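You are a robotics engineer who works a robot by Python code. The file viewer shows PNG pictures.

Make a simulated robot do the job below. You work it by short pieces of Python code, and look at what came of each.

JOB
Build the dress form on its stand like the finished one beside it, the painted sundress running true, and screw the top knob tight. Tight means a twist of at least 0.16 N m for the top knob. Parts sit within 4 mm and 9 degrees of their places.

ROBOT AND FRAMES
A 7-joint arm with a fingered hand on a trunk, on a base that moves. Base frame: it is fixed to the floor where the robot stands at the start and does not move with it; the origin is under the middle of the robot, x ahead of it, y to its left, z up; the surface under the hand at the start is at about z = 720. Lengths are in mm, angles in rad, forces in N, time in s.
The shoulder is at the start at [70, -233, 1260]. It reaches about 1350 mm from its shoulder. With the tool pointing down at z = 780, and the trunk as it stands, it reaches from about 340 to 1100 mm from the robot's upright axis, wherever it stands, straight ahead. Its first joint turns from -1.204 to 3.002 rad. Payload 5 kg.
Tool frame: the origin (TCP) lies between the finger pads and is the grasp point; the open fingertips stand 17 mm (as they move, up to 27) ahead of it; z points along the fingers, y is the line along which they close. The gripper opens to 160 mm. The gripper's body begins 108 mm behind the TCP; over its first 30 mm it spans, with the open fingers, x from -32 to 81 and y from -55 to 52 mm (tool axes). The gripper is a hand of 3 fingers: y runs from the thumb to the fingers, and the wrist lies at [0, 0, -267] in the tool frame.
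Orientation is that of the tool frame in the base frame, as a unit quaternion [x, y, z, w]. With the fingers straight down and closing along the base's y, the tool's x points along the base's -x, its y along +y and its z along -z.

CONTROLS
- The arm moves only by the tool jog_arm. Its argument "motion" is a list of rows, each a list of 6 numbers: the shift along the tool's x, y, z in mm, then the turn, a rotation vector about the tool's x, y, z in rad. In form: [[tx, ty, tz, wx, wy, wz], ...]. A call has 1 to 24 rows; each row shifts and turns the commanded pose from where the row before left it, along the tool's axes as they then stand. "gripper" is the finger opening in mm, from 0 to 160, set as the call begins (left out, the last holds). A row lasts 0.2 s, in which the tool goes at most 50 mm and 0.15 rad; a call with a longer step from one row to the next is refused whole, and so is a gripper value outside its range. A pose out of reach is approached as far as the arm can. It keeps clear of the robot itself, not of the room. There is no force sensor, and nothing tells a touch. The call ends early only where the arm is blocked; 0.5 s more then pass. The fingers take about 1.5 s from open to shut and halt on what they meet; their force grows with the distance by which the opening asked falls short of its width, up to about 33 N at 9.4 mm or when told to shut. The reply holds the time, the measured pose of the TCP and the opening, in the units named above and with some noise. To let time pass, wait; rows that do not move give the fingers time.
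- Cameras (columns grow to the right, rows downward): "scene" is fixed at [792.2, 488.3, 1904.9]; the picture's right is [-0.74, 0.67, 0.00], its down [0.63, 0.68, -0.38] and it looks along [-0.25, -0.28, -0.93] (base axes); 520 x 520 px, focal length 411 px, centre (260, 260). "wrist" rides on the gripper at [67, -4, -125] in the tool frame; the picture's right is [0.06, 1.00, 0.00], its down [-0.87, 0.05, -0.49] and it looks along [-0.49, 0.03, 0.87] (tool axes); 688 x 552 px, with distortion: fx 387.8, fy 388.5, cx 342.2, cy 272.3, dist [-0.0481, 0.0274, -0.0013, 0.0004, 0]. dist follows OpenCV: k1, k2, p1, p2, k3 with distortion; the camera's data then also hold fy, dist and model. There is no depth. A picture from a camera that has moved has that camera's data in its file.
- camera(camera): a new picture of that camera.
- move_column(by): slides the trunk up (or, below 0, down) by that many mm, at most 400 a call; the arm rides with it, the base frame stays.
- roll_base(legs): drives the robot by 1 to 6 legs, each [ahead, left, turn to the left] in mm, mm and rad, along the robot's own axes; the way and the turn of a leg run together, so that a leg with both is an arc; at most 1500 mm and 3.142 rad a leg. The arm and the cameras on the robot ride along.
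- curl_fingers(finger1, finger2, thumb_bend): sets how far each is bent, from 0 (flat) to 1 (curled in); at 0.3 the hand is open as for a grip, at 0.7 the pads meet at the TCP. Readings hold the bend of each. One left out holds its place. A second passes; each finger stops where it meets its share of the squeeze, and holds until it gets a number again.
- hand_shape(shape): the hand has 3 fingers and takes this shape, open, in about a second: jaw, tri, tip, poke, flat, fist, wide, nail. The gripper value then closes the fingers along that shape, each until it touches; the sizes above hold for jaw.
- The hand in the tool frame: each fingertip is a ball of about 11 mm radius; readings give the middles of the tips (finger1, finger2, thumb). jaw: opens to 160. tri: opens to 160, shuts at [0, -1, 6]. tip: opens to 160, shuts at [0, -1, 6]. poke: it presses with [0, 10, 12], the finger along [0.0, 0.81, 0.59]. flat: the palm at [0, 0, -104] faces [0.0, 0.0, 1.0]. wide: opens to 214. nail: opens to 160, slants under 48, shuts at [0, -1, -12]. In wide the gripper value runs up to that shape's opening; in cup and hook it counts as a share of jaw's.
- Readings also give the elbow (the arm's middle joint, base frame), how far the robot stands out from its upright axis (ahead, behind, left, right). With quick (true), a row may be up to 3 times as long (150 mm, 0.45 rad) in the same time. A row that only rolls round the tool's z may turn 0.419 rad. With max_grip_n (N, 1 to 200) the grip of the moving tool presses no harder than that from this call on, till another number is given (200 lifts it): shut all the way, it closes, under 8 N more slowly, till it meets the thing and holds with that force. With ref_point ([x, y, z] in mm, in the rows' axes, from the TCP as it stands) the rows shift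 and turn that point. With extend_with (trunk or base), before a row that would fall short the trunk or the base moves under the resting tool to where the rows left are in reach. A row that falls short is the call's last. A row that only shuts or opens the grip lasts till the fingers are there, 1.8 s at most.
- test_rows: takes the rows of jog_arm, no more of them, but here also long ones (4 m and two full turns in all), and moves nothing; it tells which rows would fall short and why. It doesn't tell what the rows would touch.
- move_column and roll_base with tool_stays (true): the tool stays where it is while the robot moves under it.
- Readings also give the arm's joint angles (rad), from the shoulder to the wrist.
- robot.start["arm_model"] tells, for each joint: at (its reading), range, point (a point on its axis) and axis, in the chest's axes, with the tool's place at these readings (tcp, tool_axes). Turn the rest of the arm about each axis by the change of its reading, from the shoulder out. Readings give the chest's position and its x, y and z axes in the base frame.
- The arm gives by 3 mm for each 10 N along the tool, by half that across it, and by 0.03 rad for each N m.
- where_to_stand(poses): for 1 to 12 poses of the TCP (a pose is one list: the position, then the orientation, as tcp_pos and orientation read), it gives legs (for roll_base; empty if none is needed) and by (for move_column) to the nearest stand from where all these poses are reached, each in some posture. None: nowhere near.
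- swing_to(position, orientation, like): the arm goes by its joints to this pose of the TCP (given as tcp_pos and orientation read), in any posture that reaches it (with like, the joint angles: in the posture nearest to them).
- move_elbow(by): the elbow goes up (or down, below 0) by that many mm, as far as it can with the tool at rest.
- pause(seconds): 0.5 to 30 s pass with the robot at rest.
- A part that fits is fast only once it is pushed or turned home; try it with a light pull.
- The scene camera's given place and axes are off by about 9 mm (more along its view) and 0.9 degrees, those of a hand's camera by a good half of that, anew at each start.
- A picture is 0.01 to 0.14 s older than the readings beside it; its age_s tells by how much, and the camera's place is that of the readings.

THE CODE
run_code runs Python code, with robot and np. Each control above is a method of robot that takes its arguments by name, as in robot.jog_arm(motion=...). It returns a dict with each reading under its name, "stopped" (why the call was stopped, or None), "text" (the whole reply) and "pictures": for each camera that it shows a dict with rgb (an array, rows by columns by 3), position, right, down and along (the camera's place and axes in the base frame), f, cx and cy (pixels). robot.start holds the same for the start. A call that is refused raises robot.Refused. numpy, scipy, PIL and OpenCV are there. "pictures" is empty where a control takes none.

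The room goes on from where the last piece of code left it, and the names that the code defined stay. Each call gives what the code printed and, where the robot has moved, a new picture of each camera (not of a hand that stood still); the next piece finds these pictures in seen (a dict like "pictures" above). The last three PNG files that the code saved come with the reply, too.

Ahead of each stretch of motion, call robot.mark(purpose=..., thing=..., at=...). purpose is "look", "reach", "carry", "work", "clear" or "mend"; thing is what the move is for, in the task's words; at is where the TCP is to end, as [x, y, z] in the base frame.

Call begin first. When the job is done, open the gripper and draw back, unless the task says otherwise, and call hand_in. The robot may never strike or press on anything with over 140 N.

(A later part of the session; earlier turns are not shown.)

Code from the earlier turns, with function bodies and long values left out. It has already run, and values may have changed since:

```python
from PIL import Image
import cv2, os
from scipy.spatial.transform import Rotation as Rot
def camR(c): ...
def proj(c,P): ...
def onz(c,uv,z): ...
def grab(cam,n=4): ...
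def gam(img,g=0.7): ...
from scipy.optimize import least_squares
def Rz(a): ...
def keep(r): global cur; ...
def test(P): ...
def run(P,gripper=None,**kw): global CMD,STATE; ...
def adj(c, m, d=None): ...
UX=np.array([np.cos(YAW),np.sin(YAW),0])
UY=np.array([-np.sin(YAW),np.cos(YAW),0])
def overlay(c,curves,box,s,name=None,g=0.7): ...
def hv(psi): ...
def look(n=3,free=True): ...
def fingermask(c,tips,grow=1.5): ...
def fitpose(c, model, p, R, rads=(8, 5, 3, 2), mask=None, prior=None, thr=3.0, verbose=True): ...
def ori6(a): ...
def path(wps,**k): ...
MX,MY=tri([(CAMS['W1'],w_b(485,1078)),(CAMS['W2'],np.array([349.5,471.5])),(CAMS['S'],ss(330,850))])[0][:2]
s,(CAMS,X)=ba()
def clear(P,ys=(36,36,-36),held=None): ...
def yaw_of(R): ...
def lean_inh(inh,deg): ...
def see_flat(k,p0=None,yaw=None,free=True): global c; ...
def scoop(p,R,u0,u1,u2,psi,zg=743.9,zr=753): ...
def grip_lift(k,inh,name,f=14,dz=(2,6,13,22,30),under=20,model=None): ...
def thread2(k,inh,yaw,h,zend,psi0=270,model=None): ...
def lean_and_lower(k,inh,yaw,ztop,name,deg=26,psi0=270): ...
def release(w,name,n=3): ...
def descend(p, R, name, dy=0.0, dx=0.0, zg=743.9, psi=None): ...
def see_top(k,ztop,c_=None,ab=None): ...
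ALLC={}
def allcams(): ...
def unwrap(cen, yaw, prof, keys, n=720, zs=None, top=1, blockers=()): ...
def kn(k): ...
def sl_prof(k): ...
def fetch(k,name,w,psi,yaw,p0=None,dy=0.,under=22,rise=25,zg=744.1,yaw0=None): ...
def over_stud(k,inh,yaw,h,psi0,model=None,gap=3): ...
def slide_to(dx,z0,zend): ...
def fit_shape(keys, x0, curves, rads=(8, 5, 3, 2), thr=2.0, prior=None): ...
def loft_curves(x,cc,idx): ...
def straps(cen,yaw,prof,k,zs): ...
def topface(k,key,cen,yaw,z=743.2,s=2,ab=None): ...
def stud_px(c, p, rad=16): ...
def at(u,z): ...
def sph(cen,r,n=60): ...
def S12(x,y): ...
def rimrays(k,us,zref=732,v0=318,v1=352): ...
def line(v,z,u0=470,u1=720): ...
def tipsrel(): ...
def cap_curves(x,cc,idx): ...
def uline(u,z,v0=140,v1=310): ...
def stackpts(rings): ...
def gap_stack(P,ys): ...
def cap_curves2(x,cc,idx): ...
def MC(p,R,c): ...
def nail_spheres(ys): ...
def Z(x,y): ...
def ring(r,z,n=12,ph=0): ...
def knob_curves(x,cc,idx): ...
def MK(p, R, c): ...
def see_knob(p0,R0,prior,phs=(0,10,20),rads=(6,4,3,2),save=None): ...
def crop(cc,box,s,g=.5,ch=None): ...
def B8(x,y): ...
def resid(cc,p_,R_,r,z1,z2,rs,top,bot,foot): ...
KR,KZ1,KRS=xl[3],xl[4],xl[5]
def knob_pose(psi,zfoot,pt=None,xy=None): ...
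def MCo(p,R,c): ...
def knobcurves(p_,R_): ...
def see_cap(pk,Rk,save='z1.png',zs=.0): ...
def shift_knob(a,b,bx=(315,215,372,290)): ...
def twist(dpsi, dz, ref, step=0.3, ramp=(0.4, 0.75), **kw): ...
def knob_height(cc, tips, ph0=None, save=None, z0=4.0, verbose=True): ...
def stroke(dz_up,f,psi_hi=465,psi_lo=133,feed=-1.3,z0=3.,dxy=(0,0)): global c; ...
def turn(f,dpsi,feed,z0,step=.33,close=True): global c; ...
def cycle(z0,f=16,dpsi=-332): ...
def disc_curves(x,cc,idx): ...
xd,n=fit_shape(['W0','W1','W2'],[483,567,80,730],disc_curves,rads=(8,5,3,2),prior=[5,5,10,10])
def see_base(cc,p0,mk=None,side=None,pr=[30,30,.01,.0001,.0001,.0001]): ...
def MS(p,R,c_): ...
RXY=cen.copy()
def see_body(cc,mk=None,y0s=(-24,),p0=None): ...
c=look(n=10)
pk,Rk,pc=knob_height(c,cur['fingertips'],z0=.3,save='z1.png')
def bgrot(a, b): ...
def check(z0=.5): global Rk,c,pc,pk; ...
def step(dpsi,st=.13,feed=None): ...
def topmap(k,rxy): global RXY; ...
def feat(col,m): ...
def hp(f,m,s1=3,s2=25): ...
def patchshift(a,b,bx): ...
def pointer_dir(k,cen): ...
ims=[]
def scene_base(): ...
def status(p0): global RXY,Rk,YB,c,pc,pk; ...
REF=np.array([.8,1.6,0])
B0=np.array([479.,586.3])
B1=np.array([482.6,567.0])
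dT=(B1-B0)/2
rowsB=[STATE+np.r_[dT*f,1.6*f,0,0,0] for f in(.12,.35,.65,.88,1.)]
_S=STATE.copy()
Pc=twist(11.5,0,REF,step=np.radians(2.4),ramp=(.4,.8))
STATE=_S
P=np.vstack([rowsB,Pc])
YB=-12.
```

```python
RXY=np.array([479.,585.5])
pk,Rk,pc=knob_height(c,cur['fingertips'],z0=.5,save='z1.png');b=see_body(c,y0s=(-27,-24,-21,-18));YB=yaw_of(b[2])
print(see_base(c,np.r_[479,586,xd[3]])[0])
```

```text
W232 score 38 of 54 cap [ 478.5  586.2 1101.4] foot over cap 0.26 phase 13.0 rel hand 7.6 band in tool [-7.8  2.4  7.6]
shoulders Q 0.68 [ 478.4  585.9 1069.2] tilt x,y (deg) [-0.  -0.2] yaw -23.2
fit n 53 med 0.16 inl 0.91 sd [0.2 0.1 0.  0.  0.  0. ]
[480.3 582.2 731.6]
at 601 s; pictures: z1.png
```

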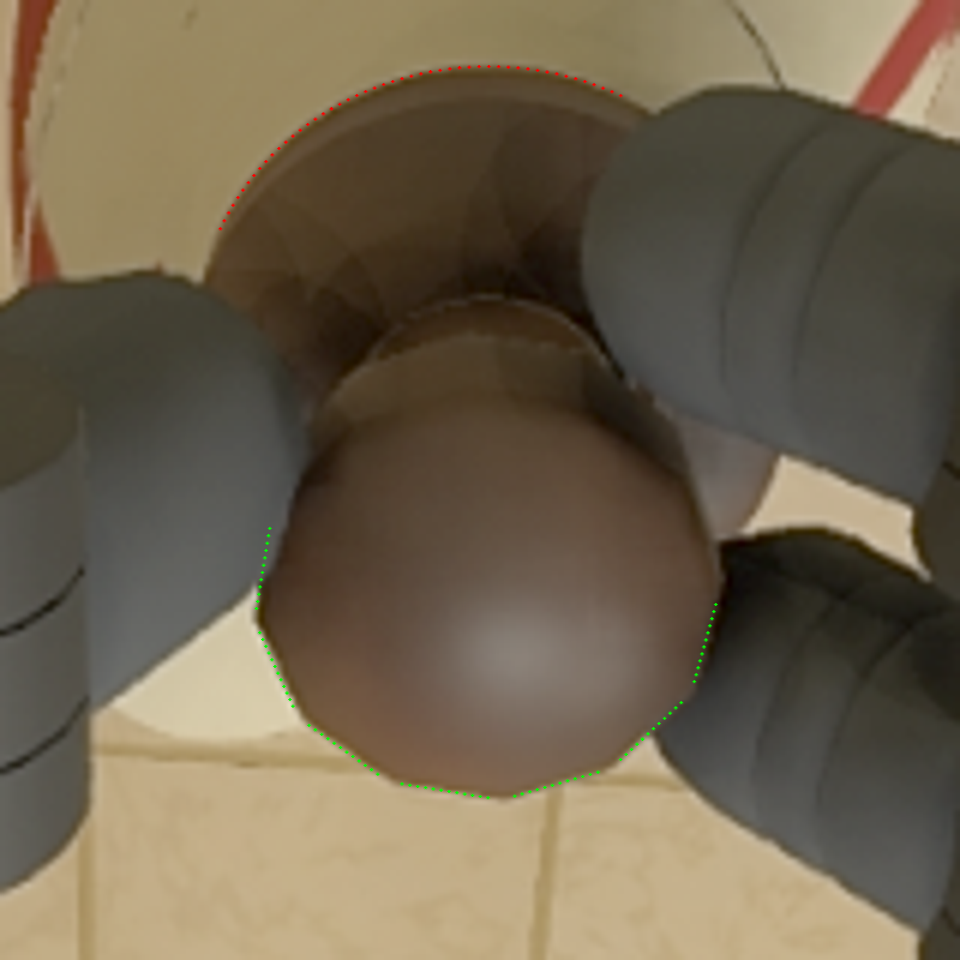

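```python
def campose_delta(a,b,ta,tb):
    # camera motion from picture a to b, by features on the floor (z=0) and the table (z=720)
    ga=cv2.equalizeHist(cv2.cvtColor(a['rgb'],cv2.COLOR_RGB2GRAY));gb=cv2.equalizeHist(cv2.cvtColor(b['rgb'],cv2.COLOR_RGB2GRAY))
    fa=np.log(a['rgb'].astype(np.float32).mean(2)+4);fb=np.log(b['rgb'].astype(np.float32).mean(2)+4)
    n8=lambda f:np.clip(128+(f-cv2.GaussianBlur(f,(0,0),6))*400,0,255).astype(np.uint8)
    ga,gb=n8(fa),n8(fb)
    m=((fingermask(a,ta,10)==0)&(fingermask(b,tb,10)==0)).astype(np.uint8);m[:12]=0;m[-12:]=0;m[:,:12]=0;m[:,-12:]=0
    U=cv2.goodFeaturesToTrack(ga,500,.02,7,mask=m,blockSize=7)[:,0].astype(float)
    Wt=onz(a,U,720.);uu,vv=Wt@UX,Wt@UY;off=(uu<405)|(vv>700)
    W_=onz(a,U,0.);keep_=off&(np.hypot(W_[:,0]+22,W_[:,1]-518)>420)&(np.abs(W_[:,:2]-[300,700]).max(1)<1300)
    # leave out what lies behind the build and the model
    for cen,rr in((RXY,85),((MX,MY),90)):
        for z in np.arange(730,1140,30): keep_&=np.linalg.norm(onz(a,U,z)[:,:2]-cen,axis=1)>rr
    U,W_=U[keep_],W_[keep_];g0=proj(b,W_)
    V,st,_=cv2.calcOpticalFlowPyrLK(ga,gb,U.astype(np.float32),g0.astype(np.float32),winSize=(15,15),maxLevel=1,flags=cv2.OPTFLOW_USE_INITIAL_FLOW);k=st[:,0]==1
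    def res(x): q=adj(b,np.zeros(6),x);return np.r_[(proj(q,W_[k])-V[k]).ravel(),x[:3]/3]
    s=least_squares(res,np.zeros(6),loss='cauchy',f_scale=.15,x_scale=[1,1,1,.002,.002,.002]);q=adj(b,np.zeros(6),s.x)
    dR=Rot.from_matrix(camR(q).T@camR(a)).as_rotvec()*1000
    print('  features',k.sum(),'med px %.2f'%np.median(np.abs(s.fun[:-3])),'camera turn mrad',dR.round(1));return dR
ca,ta=c,cur['fingertips']
robot.mark(purpose='mend',thing='top knob',at=STATE[:3].tolist())
r=keep(robot.jog_arm(motion=[[0]*6]*2,gripper=38.,max_grip_n=200))
c=look(n=8);campose_delta(ca,c,ta,cur['fingertips']);pk,Rk,pc=knob_height(c,cur['fingertips'],z0=.5)
REF=np.array([1.5,2.4,0]);tp,tR=c['tool'];bc=tR.T@(pk+[0,0,23.2]-tp)
cen=STATE[:3]+ori6(STATE)@np.r_[bc[:2],0];G=STATE.copy();G[3]=312;G[:3]=cen-ori6(G)@REF;G[2]+=6.0-bc[2]
P=np.array([STATE+(G-STATE)*np.r_[[f1]*3,[f2]*3] for f1,f2 in((.35,.1),(.75,.3),(1,.53),(1,.76),(1,.93),(1,1))])
robot.mark(purpose='reach',thing='top knob',at=G[:3].tolist());run(P)
c=look(n=8);pk,Rk,pc=knob_height(c,cur['fingertips'],z0=.5,save='z1.png')
```

```text
W233 pose err [-0.3  0.7 -1.2] [ 4.8  0.9 -2.3] tips [[14.5, 28.7, 6.6], [-15.1, 29.2, 6.2], [0.1, -30.6, 5.3]]
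  features 15 med px 0.11 camera turn mrad [-3.2 -1.8  1.2]
W233 score 48 of 58 cap [ 478.5  586.5 1100.8] foot over cap 0.49 phase 13.6 rel hand 8.3 band in tool [-9.3  3.8  7.5]
t 604.6 pos [ 479.7  588.7 1129.3] err [-0.2 -0.1 -2.3] rot err mrad [-4.3 -4.7  1.7] w 36.9 q [2.129, 0.351, -1.934, 2.334, -1.107, 0.269, -0.204] elbow [565.3, 214.4, 1669.1]
W234 pose err [ 0.3  0.1 -2. ] [-3.6 -4.2  0.9] tips [[14.5, 28.7, 6.6], [-15.1, 29.2, 6.2], [0.1, -30.6, 5.3]]
W234 score 66 of 84 cap [ 478.7  586.2 1100.7] foot over cap 0.93 phase 13.8 rel hand 1.8 band in tool [1.  2.6 4.7]
at 605 s; pictures: scene, wrist, z1.png
```

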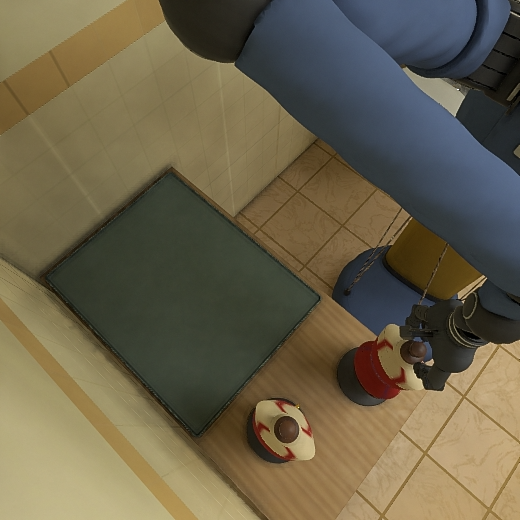

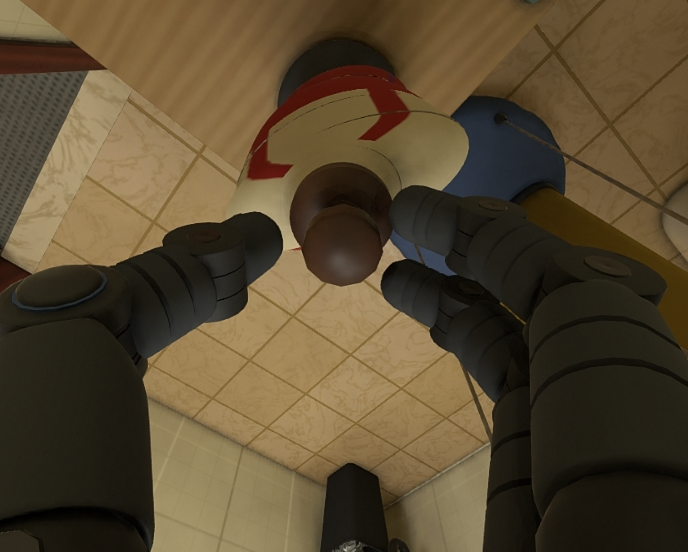

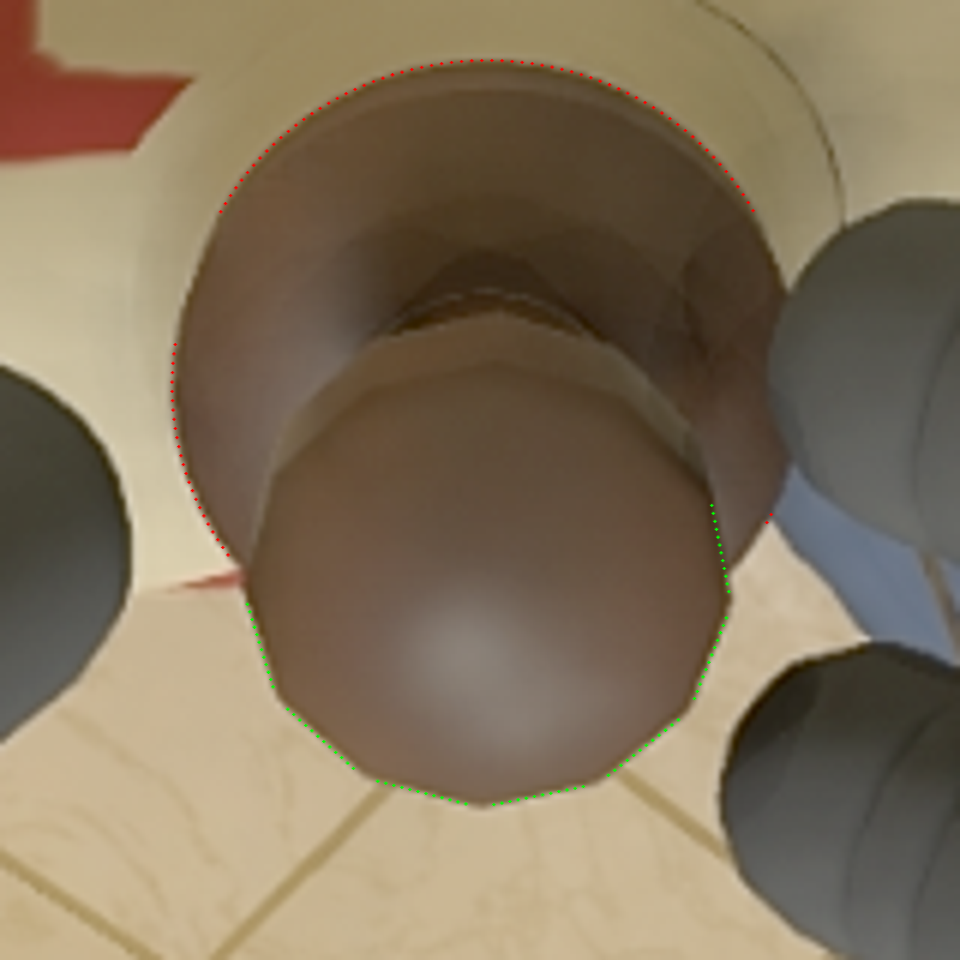

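```python
G=STATE+np.r_[ori6(STATE)@[-.4,0,0]+[0,0,1.8],0,0,0]
robot.mark(purpose='work',thing='top knob',at=G[:3].tolist())
run(np.array([G]))
cF,tF,psiF=look(n=8),cur['fingertips'],STATE[3]
r=keep(robot.curl_fingers(finger1=.678,finger2=.688,thumb_bend=.688));print(r['width'],r['fingertips'],r['bend'])
YB=-23.5
def gauge():
    dR=campose_delta(cF,c,tF,cur['fingertips']);print('  LAG mrad %.1f'%(dR[2]-np.radians(STATE[3]-psiF)*1000))
check();gauge()
def okay(b): return np.linalg.norm(pc[:2]-[478.8,586.3])<2.5 and abs(yaw_of(b[2])+23.6)<1.8
for i in range(3):
    b=step(-6,st=.07);gauge()
    if not okay(b): print('stand moves');break
```

```text
t 605.1 pos [ 479.   589.8 1132.6] err [-0.6  0.7 -0.8] rot err mrad [ 0.   0.  -0.9] w 36.9 q [2.129, 0.353, -1.93, 2.332, -1.107, 0.274, -0.204] elbow [566.3, 208.0, 1665.3]
W235 pose err [-0.3  0.9 -0.7] [-0.5  0.  -1.2] tips [[14.5, 28.7, 6.6], [-15.1, 29.2, 6.2], [0.1, -30.6, 5.3]]
28.3 [[15.8, 22.2, 9.1], [-15.2, 17.3, 8.6], [-0.3, -18.9, 5.9]] [0.64, 0.66, 0.68]
W236 pose err [-0.7  1.   0.8] [-1.1  0.7 -1.9] tips [[15.8, 22.2, 9.1], [-15.2, 17.3, 8.6], [-0.3, -18.9, 5.9]]
W236 score 13 of 26 cap [ 477.6  586.1 1101.4] foot over cap 0.34 phase 13.6 rel hand 1.7 band in tool [2.1 3.1 9.2]
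shoulders Q 0.64 [ 477.9  585.8 1069.2] tilt x,y (deg) [0.3 0. ] yaw -23.4
   bend [0.64, 0.66, 0.68] J7 -0.204 J7+psi 5.2414
  features 159 med px 0.02 camera turn mrad [-1.   0.3 -0.7]
  LAG mrad -0.7
t 607.7 pos [ 479.6  590.4 1132.5] err [-0.3  1.4 -0.9] rot err mrad [-1.8  0.9  7.1] w 28.3 q [2.126, 0.353, -1.923, 2.33, -1.114, 0.276, -0.108] elbow [564.4, 210.3, 1663.2]
W237 pose err [-0.2  1.3 -1.2] [-2.4  1.5  6.9] tips [[14.9, 20.9, 6.9], [-15.5, 17.1, 6.5], [-0.2, -19.7, 4.8]]
W237 score 17 of 30 cap [ 478.4  586.4 1101.2] foot over cap 0.35 phase 13.0 rel hand 6.6 band in tool [2.4 3.  7.4]
shoulders Q 0.58 [ 478.7  585.9 1069.8] tilt x,y (deg) [ 0.1 -0.1] yaw -23.1
   bend [0.64, 0.67, 0.67] J7 -0.108 J7+psi 5.2327
  features 160 med px 0.12 camera turn mrad [ -2.    3.1 -95.7]
  LAG mrad 9.0
t 609.0 pos [ 479.5  589.  1131.9] err [-0.7  0.2 -1.5] rot err mrad [0.  0.  7.2] w 28.3 q [2.121, 0.356, -1.918, 2.334, -1.121, 0.272, -0.002] elbow [567.2, 208.5, 1660.7]
W238 pose err [-1.4  0.2 -1.8] [-1.7 -0.8  7.1] tips [[15.0, 20.7, 5.5], [-15.0, 16.8, 4.8], [-0.4, -20.6, 4.8]]
W238 score 21 of 35 cap [ 477.7  586.1 1100.9] foot over cap 0.54 phase 14.9 rel hand 14.5 band in tool [1.9 2.1 6.9]
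shoulders Q 0.61 [ 477.9  585.5 1069.8] tilt x,y (deg) [-0.1  0. ] yaw -22.8
   bend [0.65, 0.67, 0.65] J7 -0.002 J7+psi 5.2340
  features 154 med px 0.50 camera turn mrad [  -0.2   -1.5 -201.6]
  LAG mrad 7.8
t 610.3 pos [ 479.4  590.3 1134.2] err [-1.   1.6  0.9] rot err mrad [ 2.8  0.6 10.3] w 30.0 q [2.128, 0.356, -1.922, 2.33, -1.115, 0.279, 0.096] elbow [565.3, 207.6, 1661.9]
W239 pose err [-1.1  1.   0.5] [1.  1.6 9.6] tips [[15.5, 21.3, 8.5], [-14.9, 16.8, 6.9], [0.0, -21.4, 6.2]]
W239 score 20 of 36 cap [ 477.7  586.5 1101.7] foot over cap 0.25 phase 15.8 rel hand 21.3 band in tool [2.1 2.4 8.7]
shoulders Q 0.56 [ 478.   585.9 1070.8] tilt x,y (deg) [-0.1 -0.1] yaw -22.9
   bend [0.64, 0.66, 0.67] J7 0.096 J7+psi 5.2273
  features 144 med px 1.59 camera turn mrad [  -0.6    1.  -302.6]
  LAG mrad 11.6
at 610 s; pictures: scene, wrist, z1.png
```

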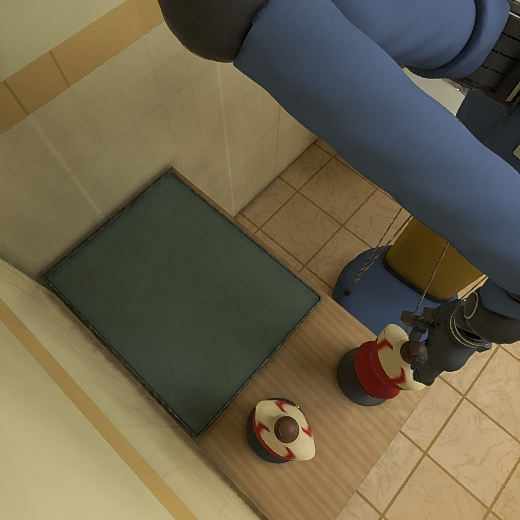

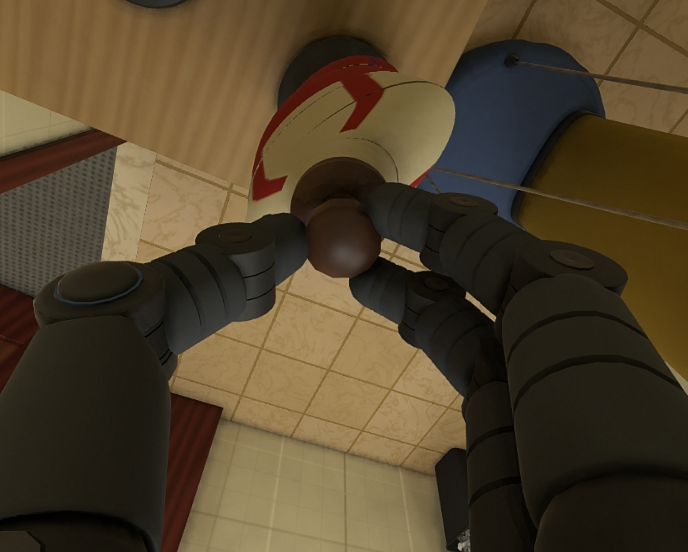

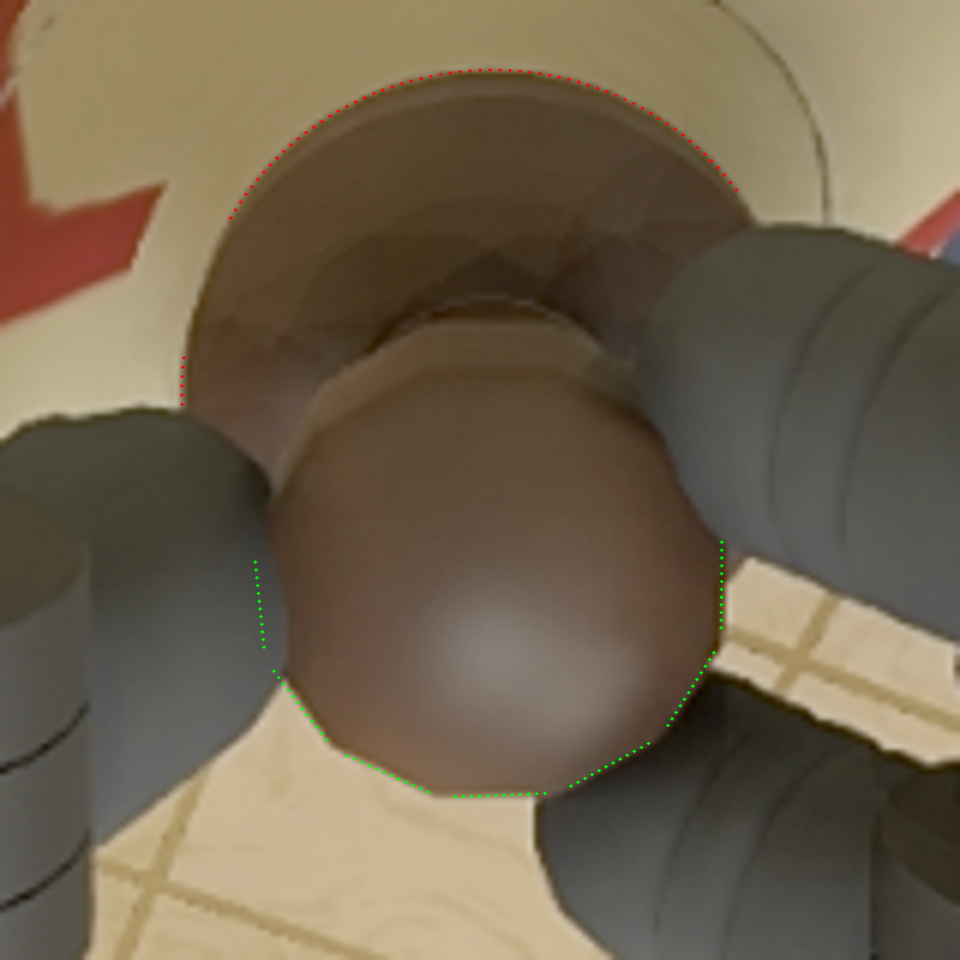

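```python
ca,ta=c,cur['fingertips']
robot.mark(purpose='clear',thing='top knob',at=STATE[:3].tolist())
r=keep(robot.jog_arm(motion=[[0]*6]*3,gripper=44.))
c=look(n=10);dR=campose_delta(ca,c,ta,cur['fingertips']);pk,Rk,pc=knob_height(c,cur['fingertips'],z0=.5,save='z1.png');b=see_body(c,y0s=(-23.5,));print(cur['joint angles'])
print(see_base(scene_base(),np.r_[480,586,xd[3]])[0])
```

```text
W240 pose err [-0.9  1.4 -0.7] [ 0.8 -0.3  0.4] tips [[15.9, 32.1, 6.7], [-14.9, 32.8, 7.3], [0.2, -33.1, 5.3]]
  features 115 med px 0.03 camera turn mrad [  2.6  -0.9 -10.9]
W240 score 66 of 81 cap [ 478.   586.7 1101.1] foot over cap 0.61 phase 14.2 rel hand 20.2 band in tool [2.4 2.5 7.7]
shoulders Q 0.65 [ 478.3  586.1 1069.9] tilt x,y (deg) [-0.2 -0.3] yaw -23.5
[2.126, 0.358, -1.922, 2.332, -1.114, 0.276, 0.106]
fit n 119 med 0.10 inl 1.00 sd [0.2 0.2 0.  0.  0.  0. ]
[479.2 585.7 731.6]
at 612 s; pictures: scene, wrist, z1.png
```

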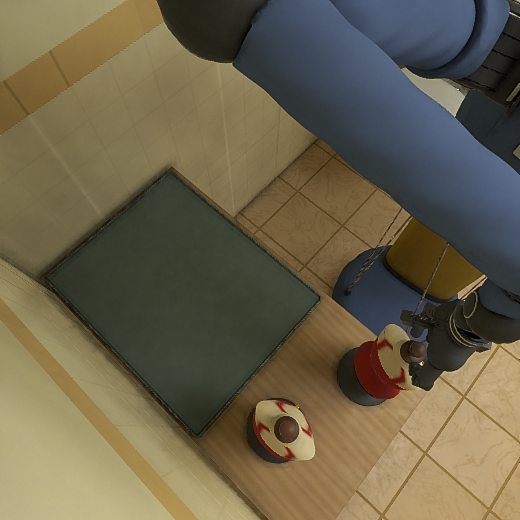

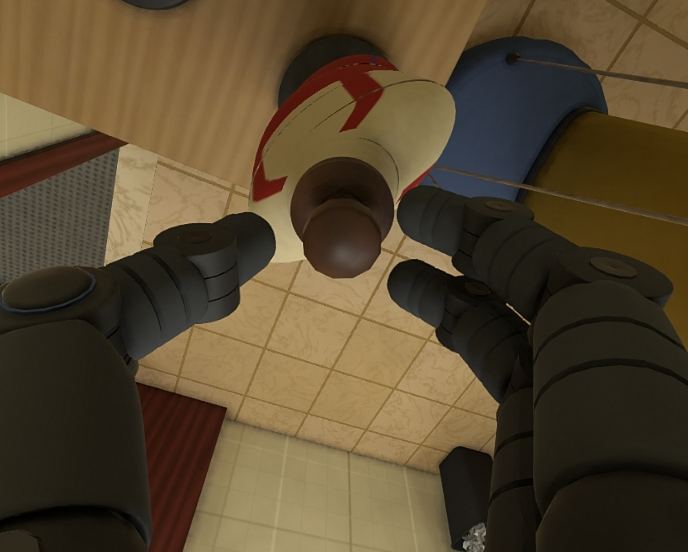

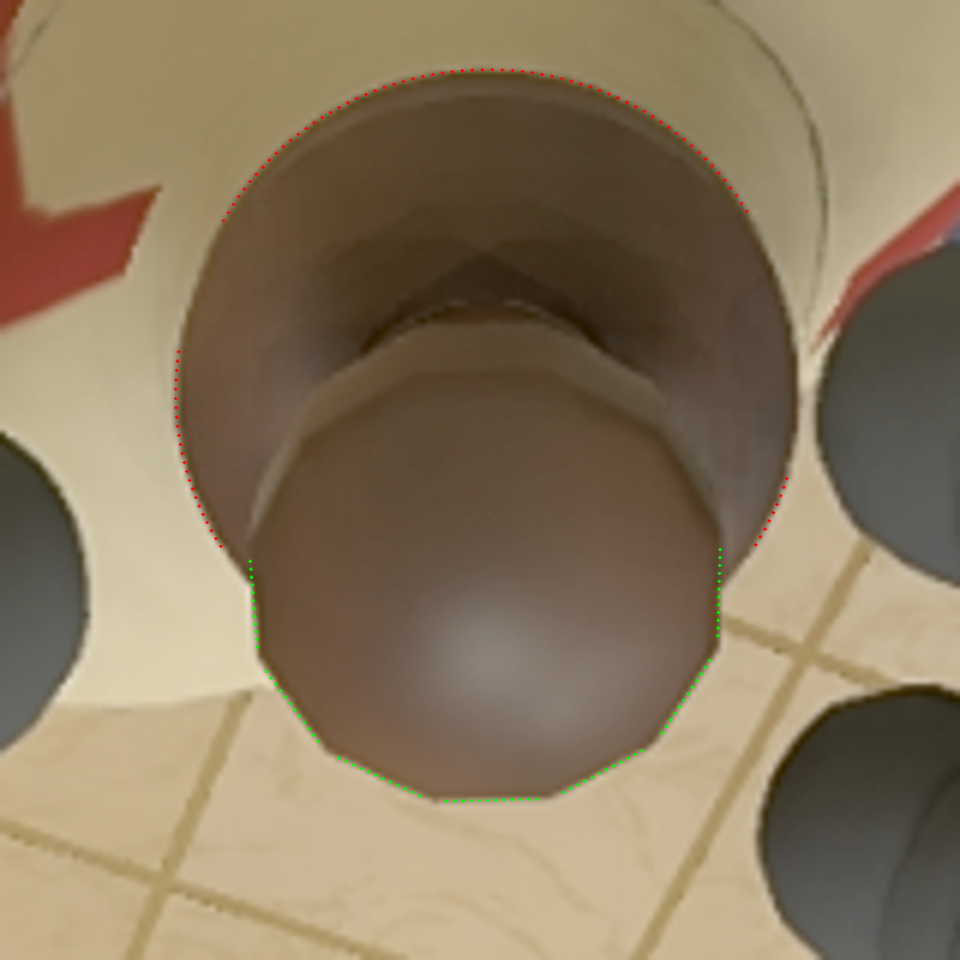

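```python
G=np.r_[565,395,1135,294,35,0]
A=STATE+np.r_[hv(STATE[3])*60+[0,0,25],0,4,0]
P=path([STATE,A,G],blend=[45],v=42,w=.12)
g=gap_stack(np.vstack([STATE,P]),(45,45,-45)) ;cl=clear(P,(71,71,-71));t=test(P)['text'];print(len(P),g.min(),cl['model'],t[:50],ori6(G)[:,2])
assert 'every row' in t and cl['model'][0]>40 and ori6(G)[1,2]>0
robot.mark(purpose='clear',thing='top knob',at=G[:3].tolist())
run(P,gripper=130)
c=look(n=12)
u=proj(c,np.array([[478.5,586.3,930.]]))[0].astype(int);print(u)
Image.fromarray(gam(c['rgb'],.6)[40:520,180:500]).resize((960,1440),Image.BICUBIC).save('z1.png')
```

```text
8 24.0 (87.1, 5) every row is in reach
fingertips at the last pose, [-0.2  0.5 -0.8]
t 614.2 pos [ 563.2  395.5 1133.6] err [-1.8  0.5 -1.4] rot err mrad [-0.2 -5.  -0.5] w 128.7 q [2.059, 1.121, -2.07, 2.224, -0.915, 0.52, -0.618] elbow [403.5, -150.0, 1503.6]
W241 pose err [-2.   0.7 -0.9] [ 0.1 -4.5 -0.6] tips [[14.5, 74.6, 5.8], [-14.8, 74.9, 5.5], [-0.1, -77.3, 6.0]]
[335 179]
at 614 s; pictures: scene, wrist, z1.png
```

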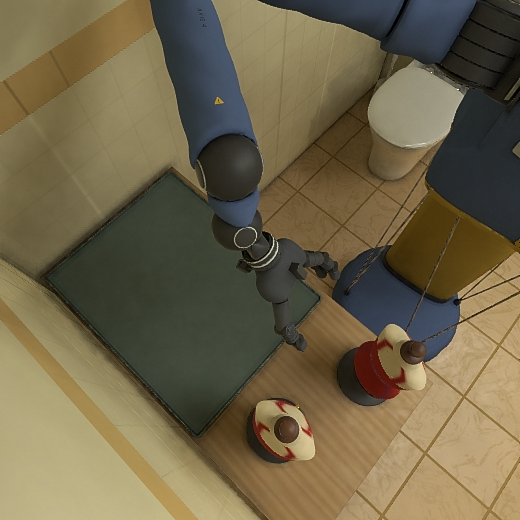

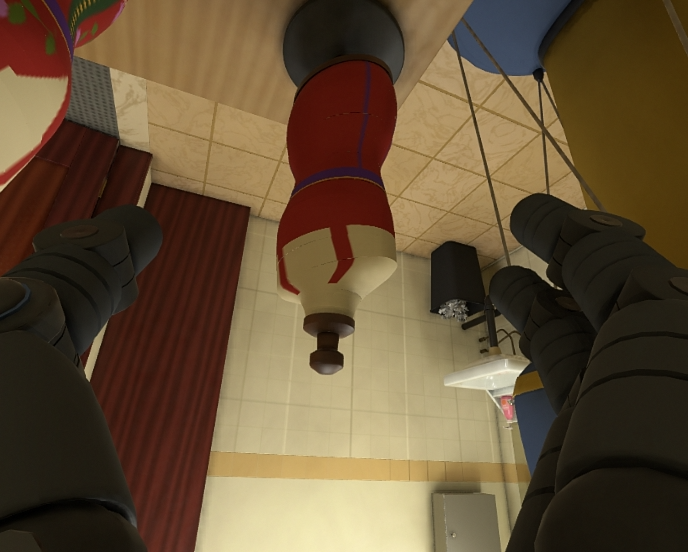

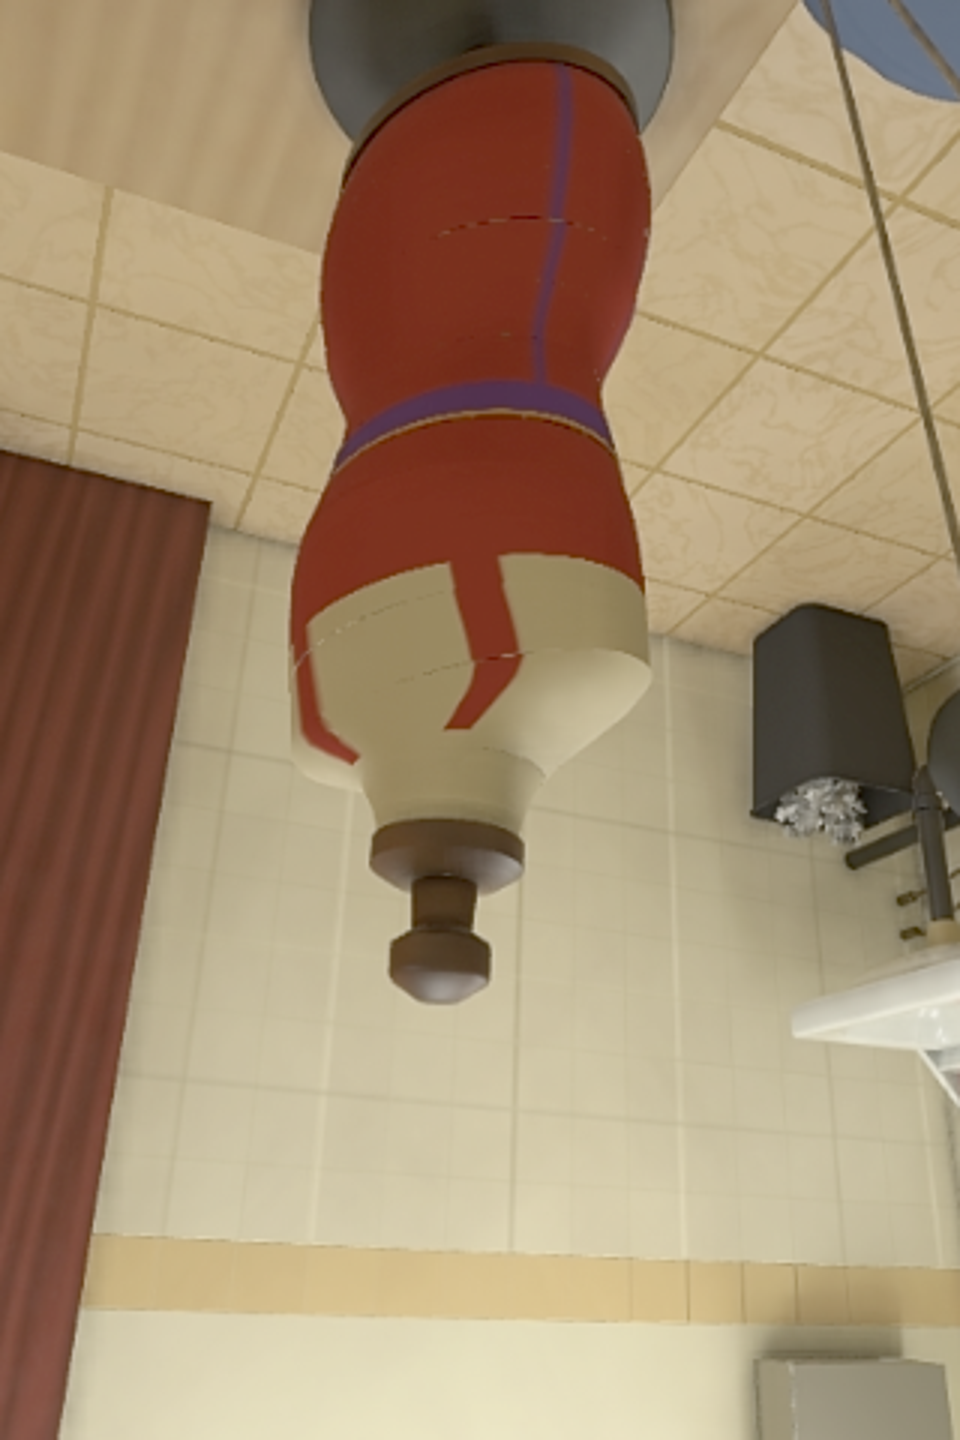

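```python
cen=np.array([478.4,586.3,0]);mk=fingermask(c,cur['fingertips'],1)
pcap,_,pts=fitpose(c,MCo,cen+[0,0,1101.4],Rz(0),rads=(5,3,2),mask=mk,thr=2,prior=[1,1,3,.001,.001,.001])
cv=[(pts,(255,0,0)),(np.vstack([ring(KR,27.5,12,14.2),ring(KR,KZ1,12,14.2),ring(KRS,0,16)])+pcap,(0,255,0))]
u=proj(c,pcap[None]+[0,0,8])[0].astype(int)
a=overlay(c,cv,(u[0]-35,u[1]-40,u[0]+35,u[1]+40),10,g=.5)[::-1,::-1];b_=overlay(c,[],(u[0]-35,u[1]-40,u[0]+35,u[1]+40),10,g=.45)[::-1,::-1]
Image.fromarray(np.hstack([a,b_])).save('z1.png');print('cap',pcap.round(1))
sN=scene_base();s0=CAMS['S']
Image.fromarray(np.hstack([gam(s0['rgb'],.7)[150:490,30:450],gam(sN['rgb'],.7)[150:490,30:450]])).resize((1596,646),Image.BICUBIC).save('z2.png')
allcams();ims=[]
for k,bx in(('W215',(235,30,455,180)),('W221',(235,30,455,180)),('W214',(235,30,455,180)),('W214',(440,120,660,270))):
    ims.append(np.array(Image.fromarray(gam(ALLC[k]['rgb'],.7)).crop(bx).resize((770,525),Image.BICUBIC)))
Image.fromarray(np.vstack([np.hstack(ims[:2]),np.hstack(ims[2:])])).save('z3.png')
```

```text
fit n 182 med 0.12 inl 0.81 sd [0.2 0.5 0.2 0.1 0.1 0.1]
cap [ 476.5  586.7 1101.6]
at 614 s; pictures: z1.png, z2.png, z3.png
```

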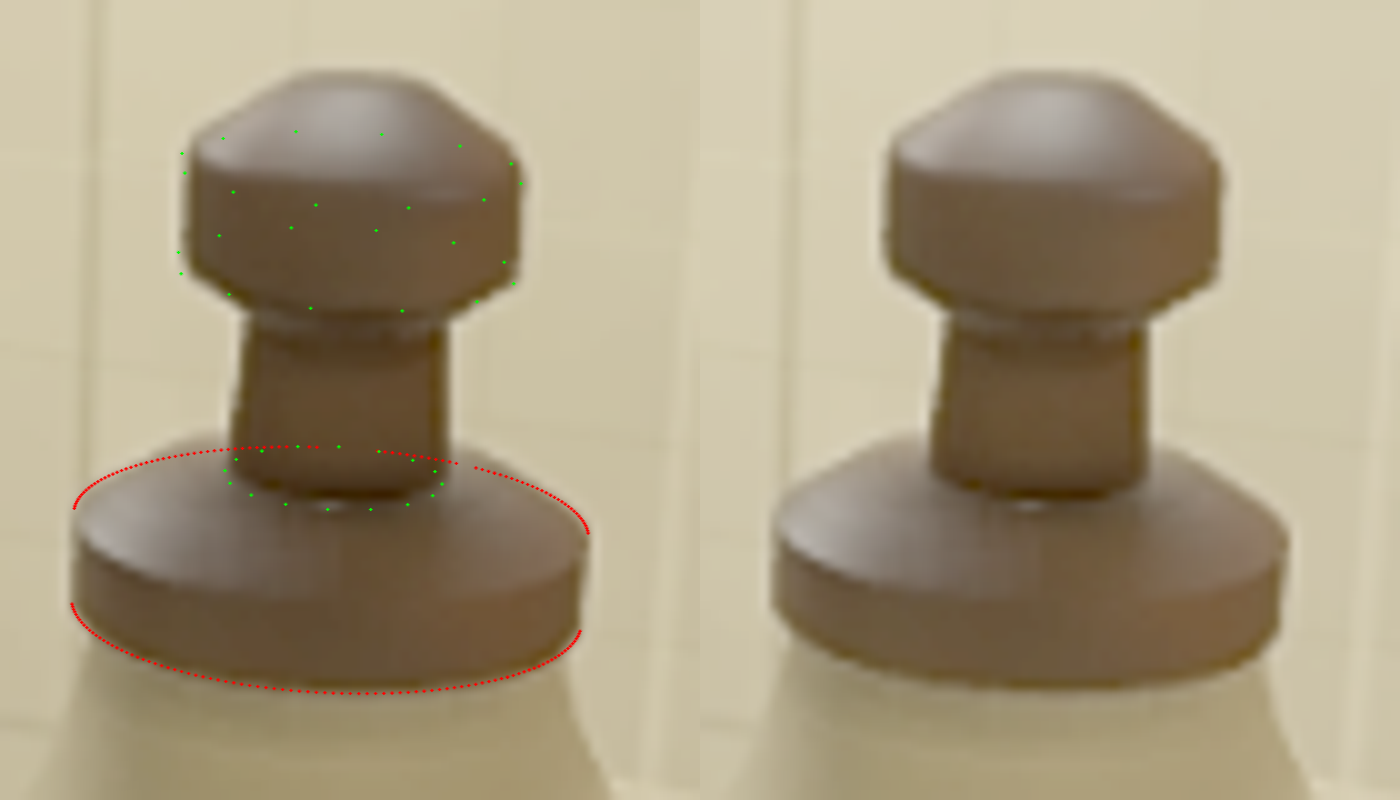

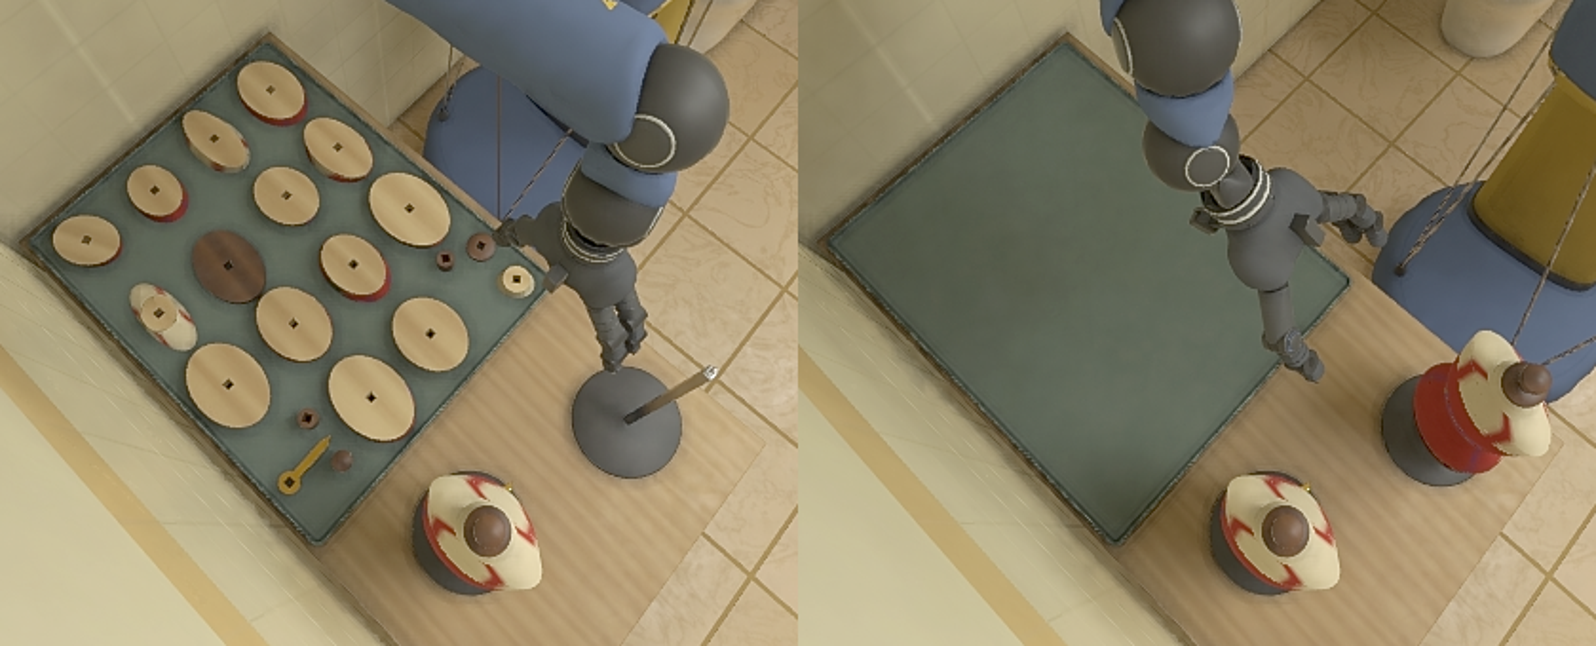

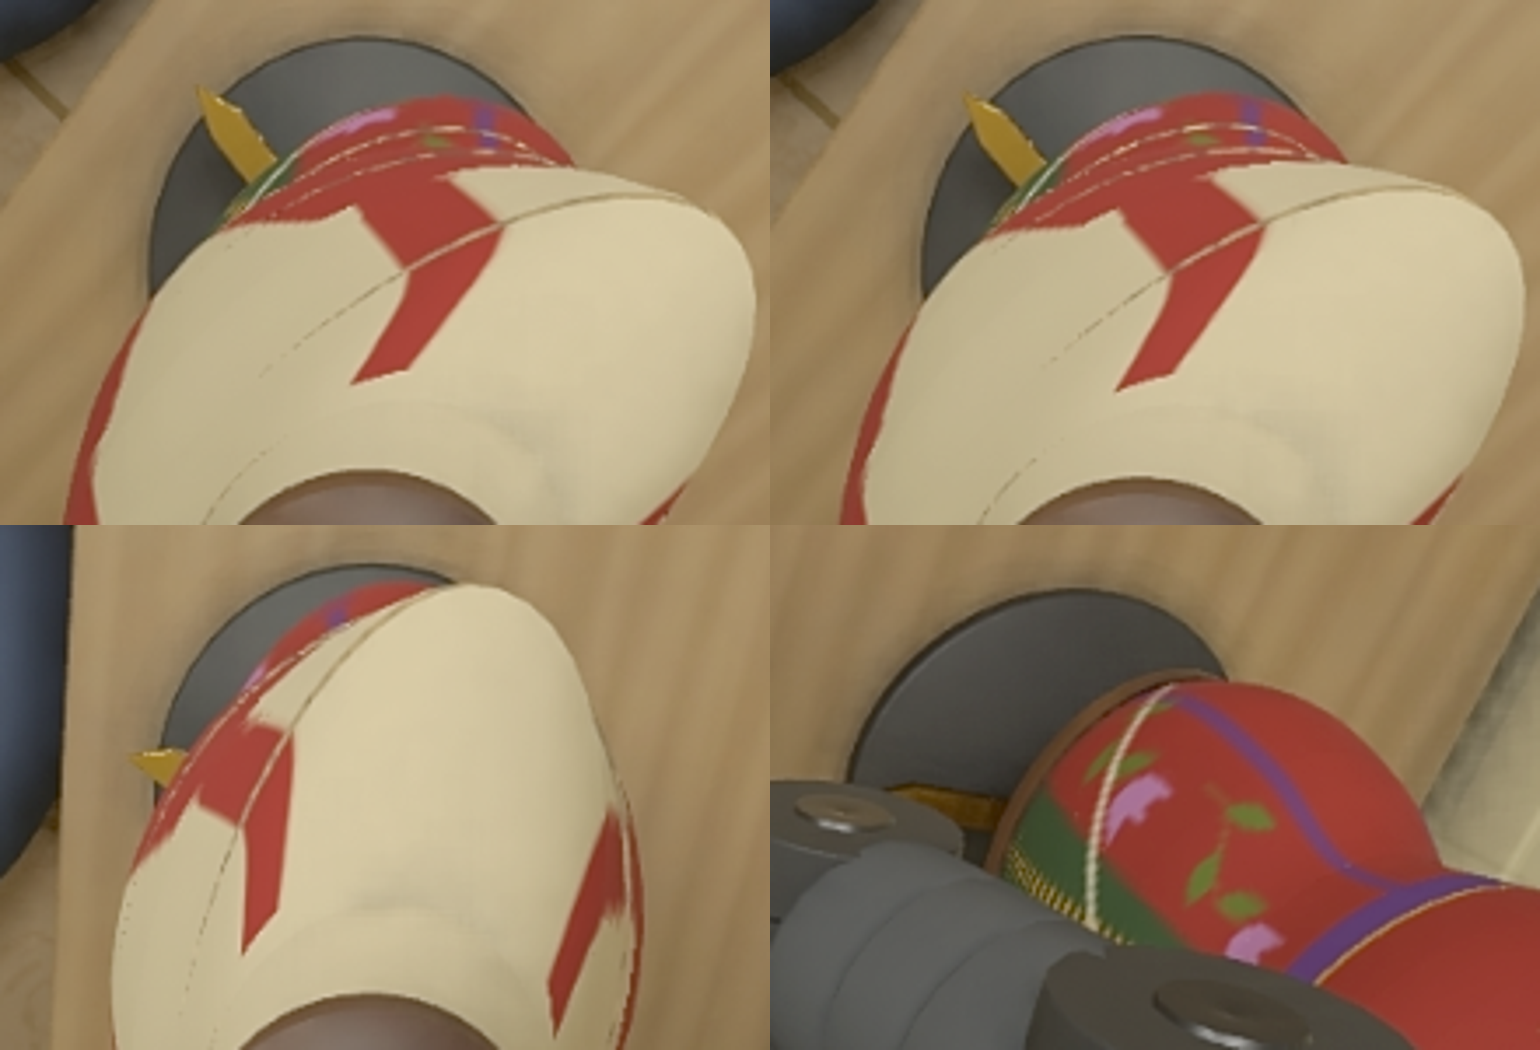

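```python
MP=np.array([MX,MY,1112.]);res=[]
for k,cc in ALLC.items():
    uv=proj(cc,MP[None])[0];d=MP-cc['position'];z=d@cc['along']
    if z>0 and np.linalg.norm(d)/z<1.6 and 8<uv[0]<680 and 8<uv[1]<544 and not cc['mk'][int(uv[1]),int(uv[0])]:
        res.append((round(float(np.degrees(np.arcsin(-d[2]/np.linalg.norm(d))))),k,round(float(np.linalg.norm(d))),uv.round().tolist()))
res.sort();print(res)
ims=[]
for _,k,_,_ in res[:3]+res[-3:]:
    cc=ALLC[k];pm,_,pts=fitpose(cc,MCo,np.array([MX,MY,1101.5]),Rz(0),rads=(7,5,3,2),mask=cc['mk'],thr=2,prior=[2,2,3,.001,.001,.001],verbose=False);print(k,pm.round(1))
    u=proj(cc,pm[None]+[0,0,10])[0].astype(int);x0,y0=min(max(u[0]-50,0),588),min(max(u[1]-50,0),452)
    ims.append(overlay(cc,[(pts,(255,0,0)),(np.vstack([ring(KR,27.5,12),ring(KR,KZ1,12),ring(KRS,0,16)])+pm,(0,255,0))],(x0,y0,x0+100,y0+100),5,g=.55))
if len(ims)==6: Image.fromarray(np.vstack([np.hstack(ims[:3]),np.hstack(ims[3:])])).save('z1.png')
```

```text
[(33, 'W1', 382, [459.0, 456.0]), (35, 'W2', 372, [351.0, 459.0])]
W1 [ 755.9  519.6 1098.6]
W2 [ 755.3  518.7 1099.9]
W1 [ 755.9  519.6 1098.6]
W2 [ 755.3  518.7 1099.9]
at 614 s; pictures: none, as the robot has not moved
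```

```python
ims=[]
for k in('W1','W2'):
    cc=ALLC[k];pm,_,pts=fitpose(cc,MCo,np.array([MX,MY,1101.5]),Rz(0),rads=(7,5,3,2),mask=cc['mk'],thr=2,prior=[3,3,.3,.001,.001,.001],verbose=False);print(pm.round(1))
    u=proj(cc,pm[None]+[0,0,12])[0].astype(int);bx=(u[0]-35,u[1]-35,u[0]+35,u[1]+35)
    ims.append(overlay(cc,[(pts,(255,0,0)),(np.vstack([ring(KR,27.5,24),ring(KR,KZ1,24),ring(KRS,0,16),ring(6,33.5,12)])+pm+[0,0,1.1],(0,255,0))],bx,11,g=.55)[::-1,::-1])
Image.fromarray(np.hstack(ims)).save('z1.png')
cc=c;u=proj(cc,pcap[None]+[0,0,12])[0].astype(int)
Image.fromarray(overlay(cc,[(np.vstack([ring(KR,27.5,24),ring(KR,KZ1,24),ring(KRS,0,16),ring(6,33.5,12)])+pcap+[0,0,1.1],(0,255,0))],(u[0]-35,u[1]-35,u[0]+35,u[1]+35),11,g=.5)[::-1,::-1]).save('z2.png')
```

```text
[ 753.8  518.8 1100.3]
[ 754.2  518.6 1100.8]
at 614 s; pictures: z1.png, z2.png
```

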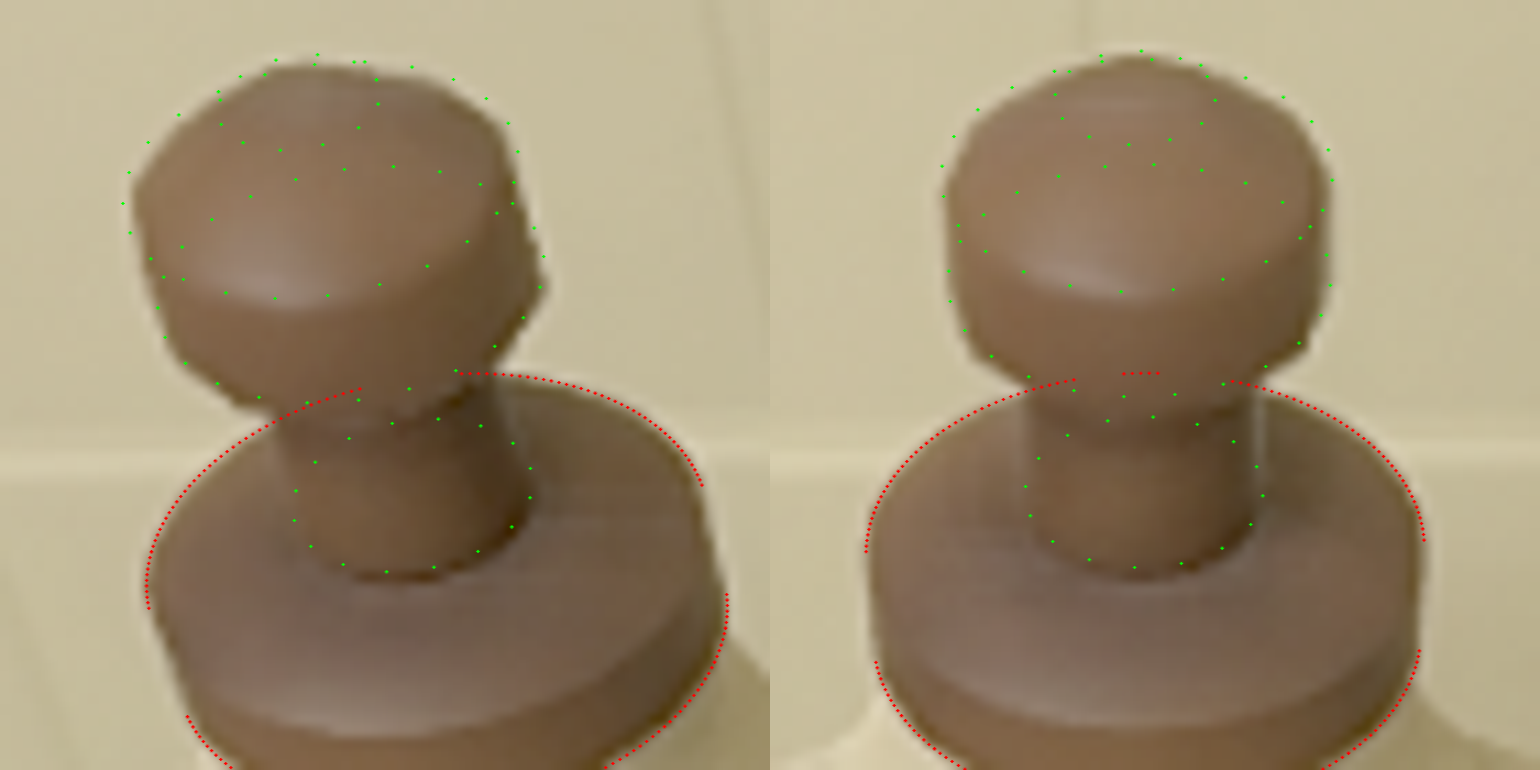

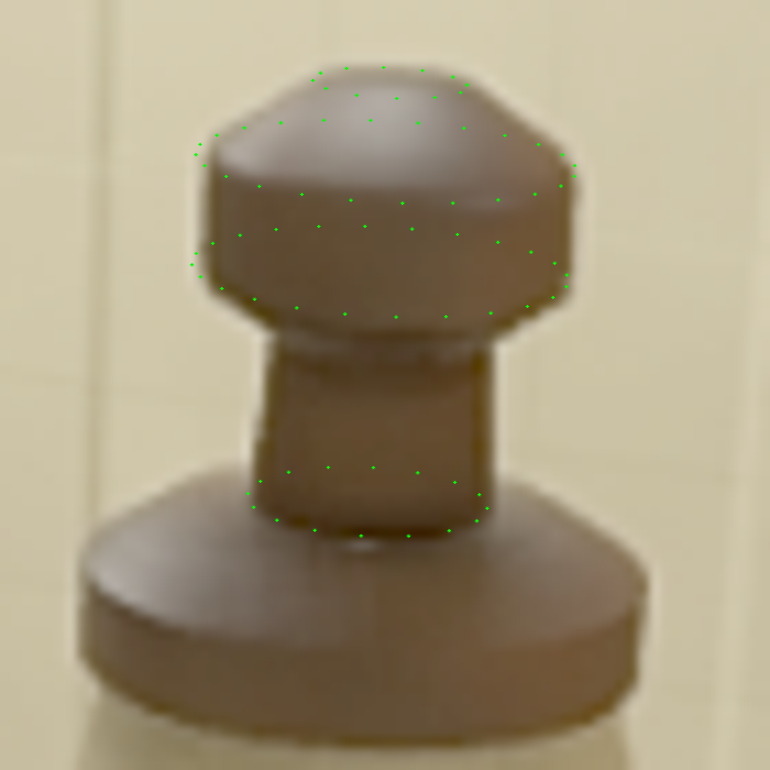

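Request:
hand_in()

```text
Handed in.
```

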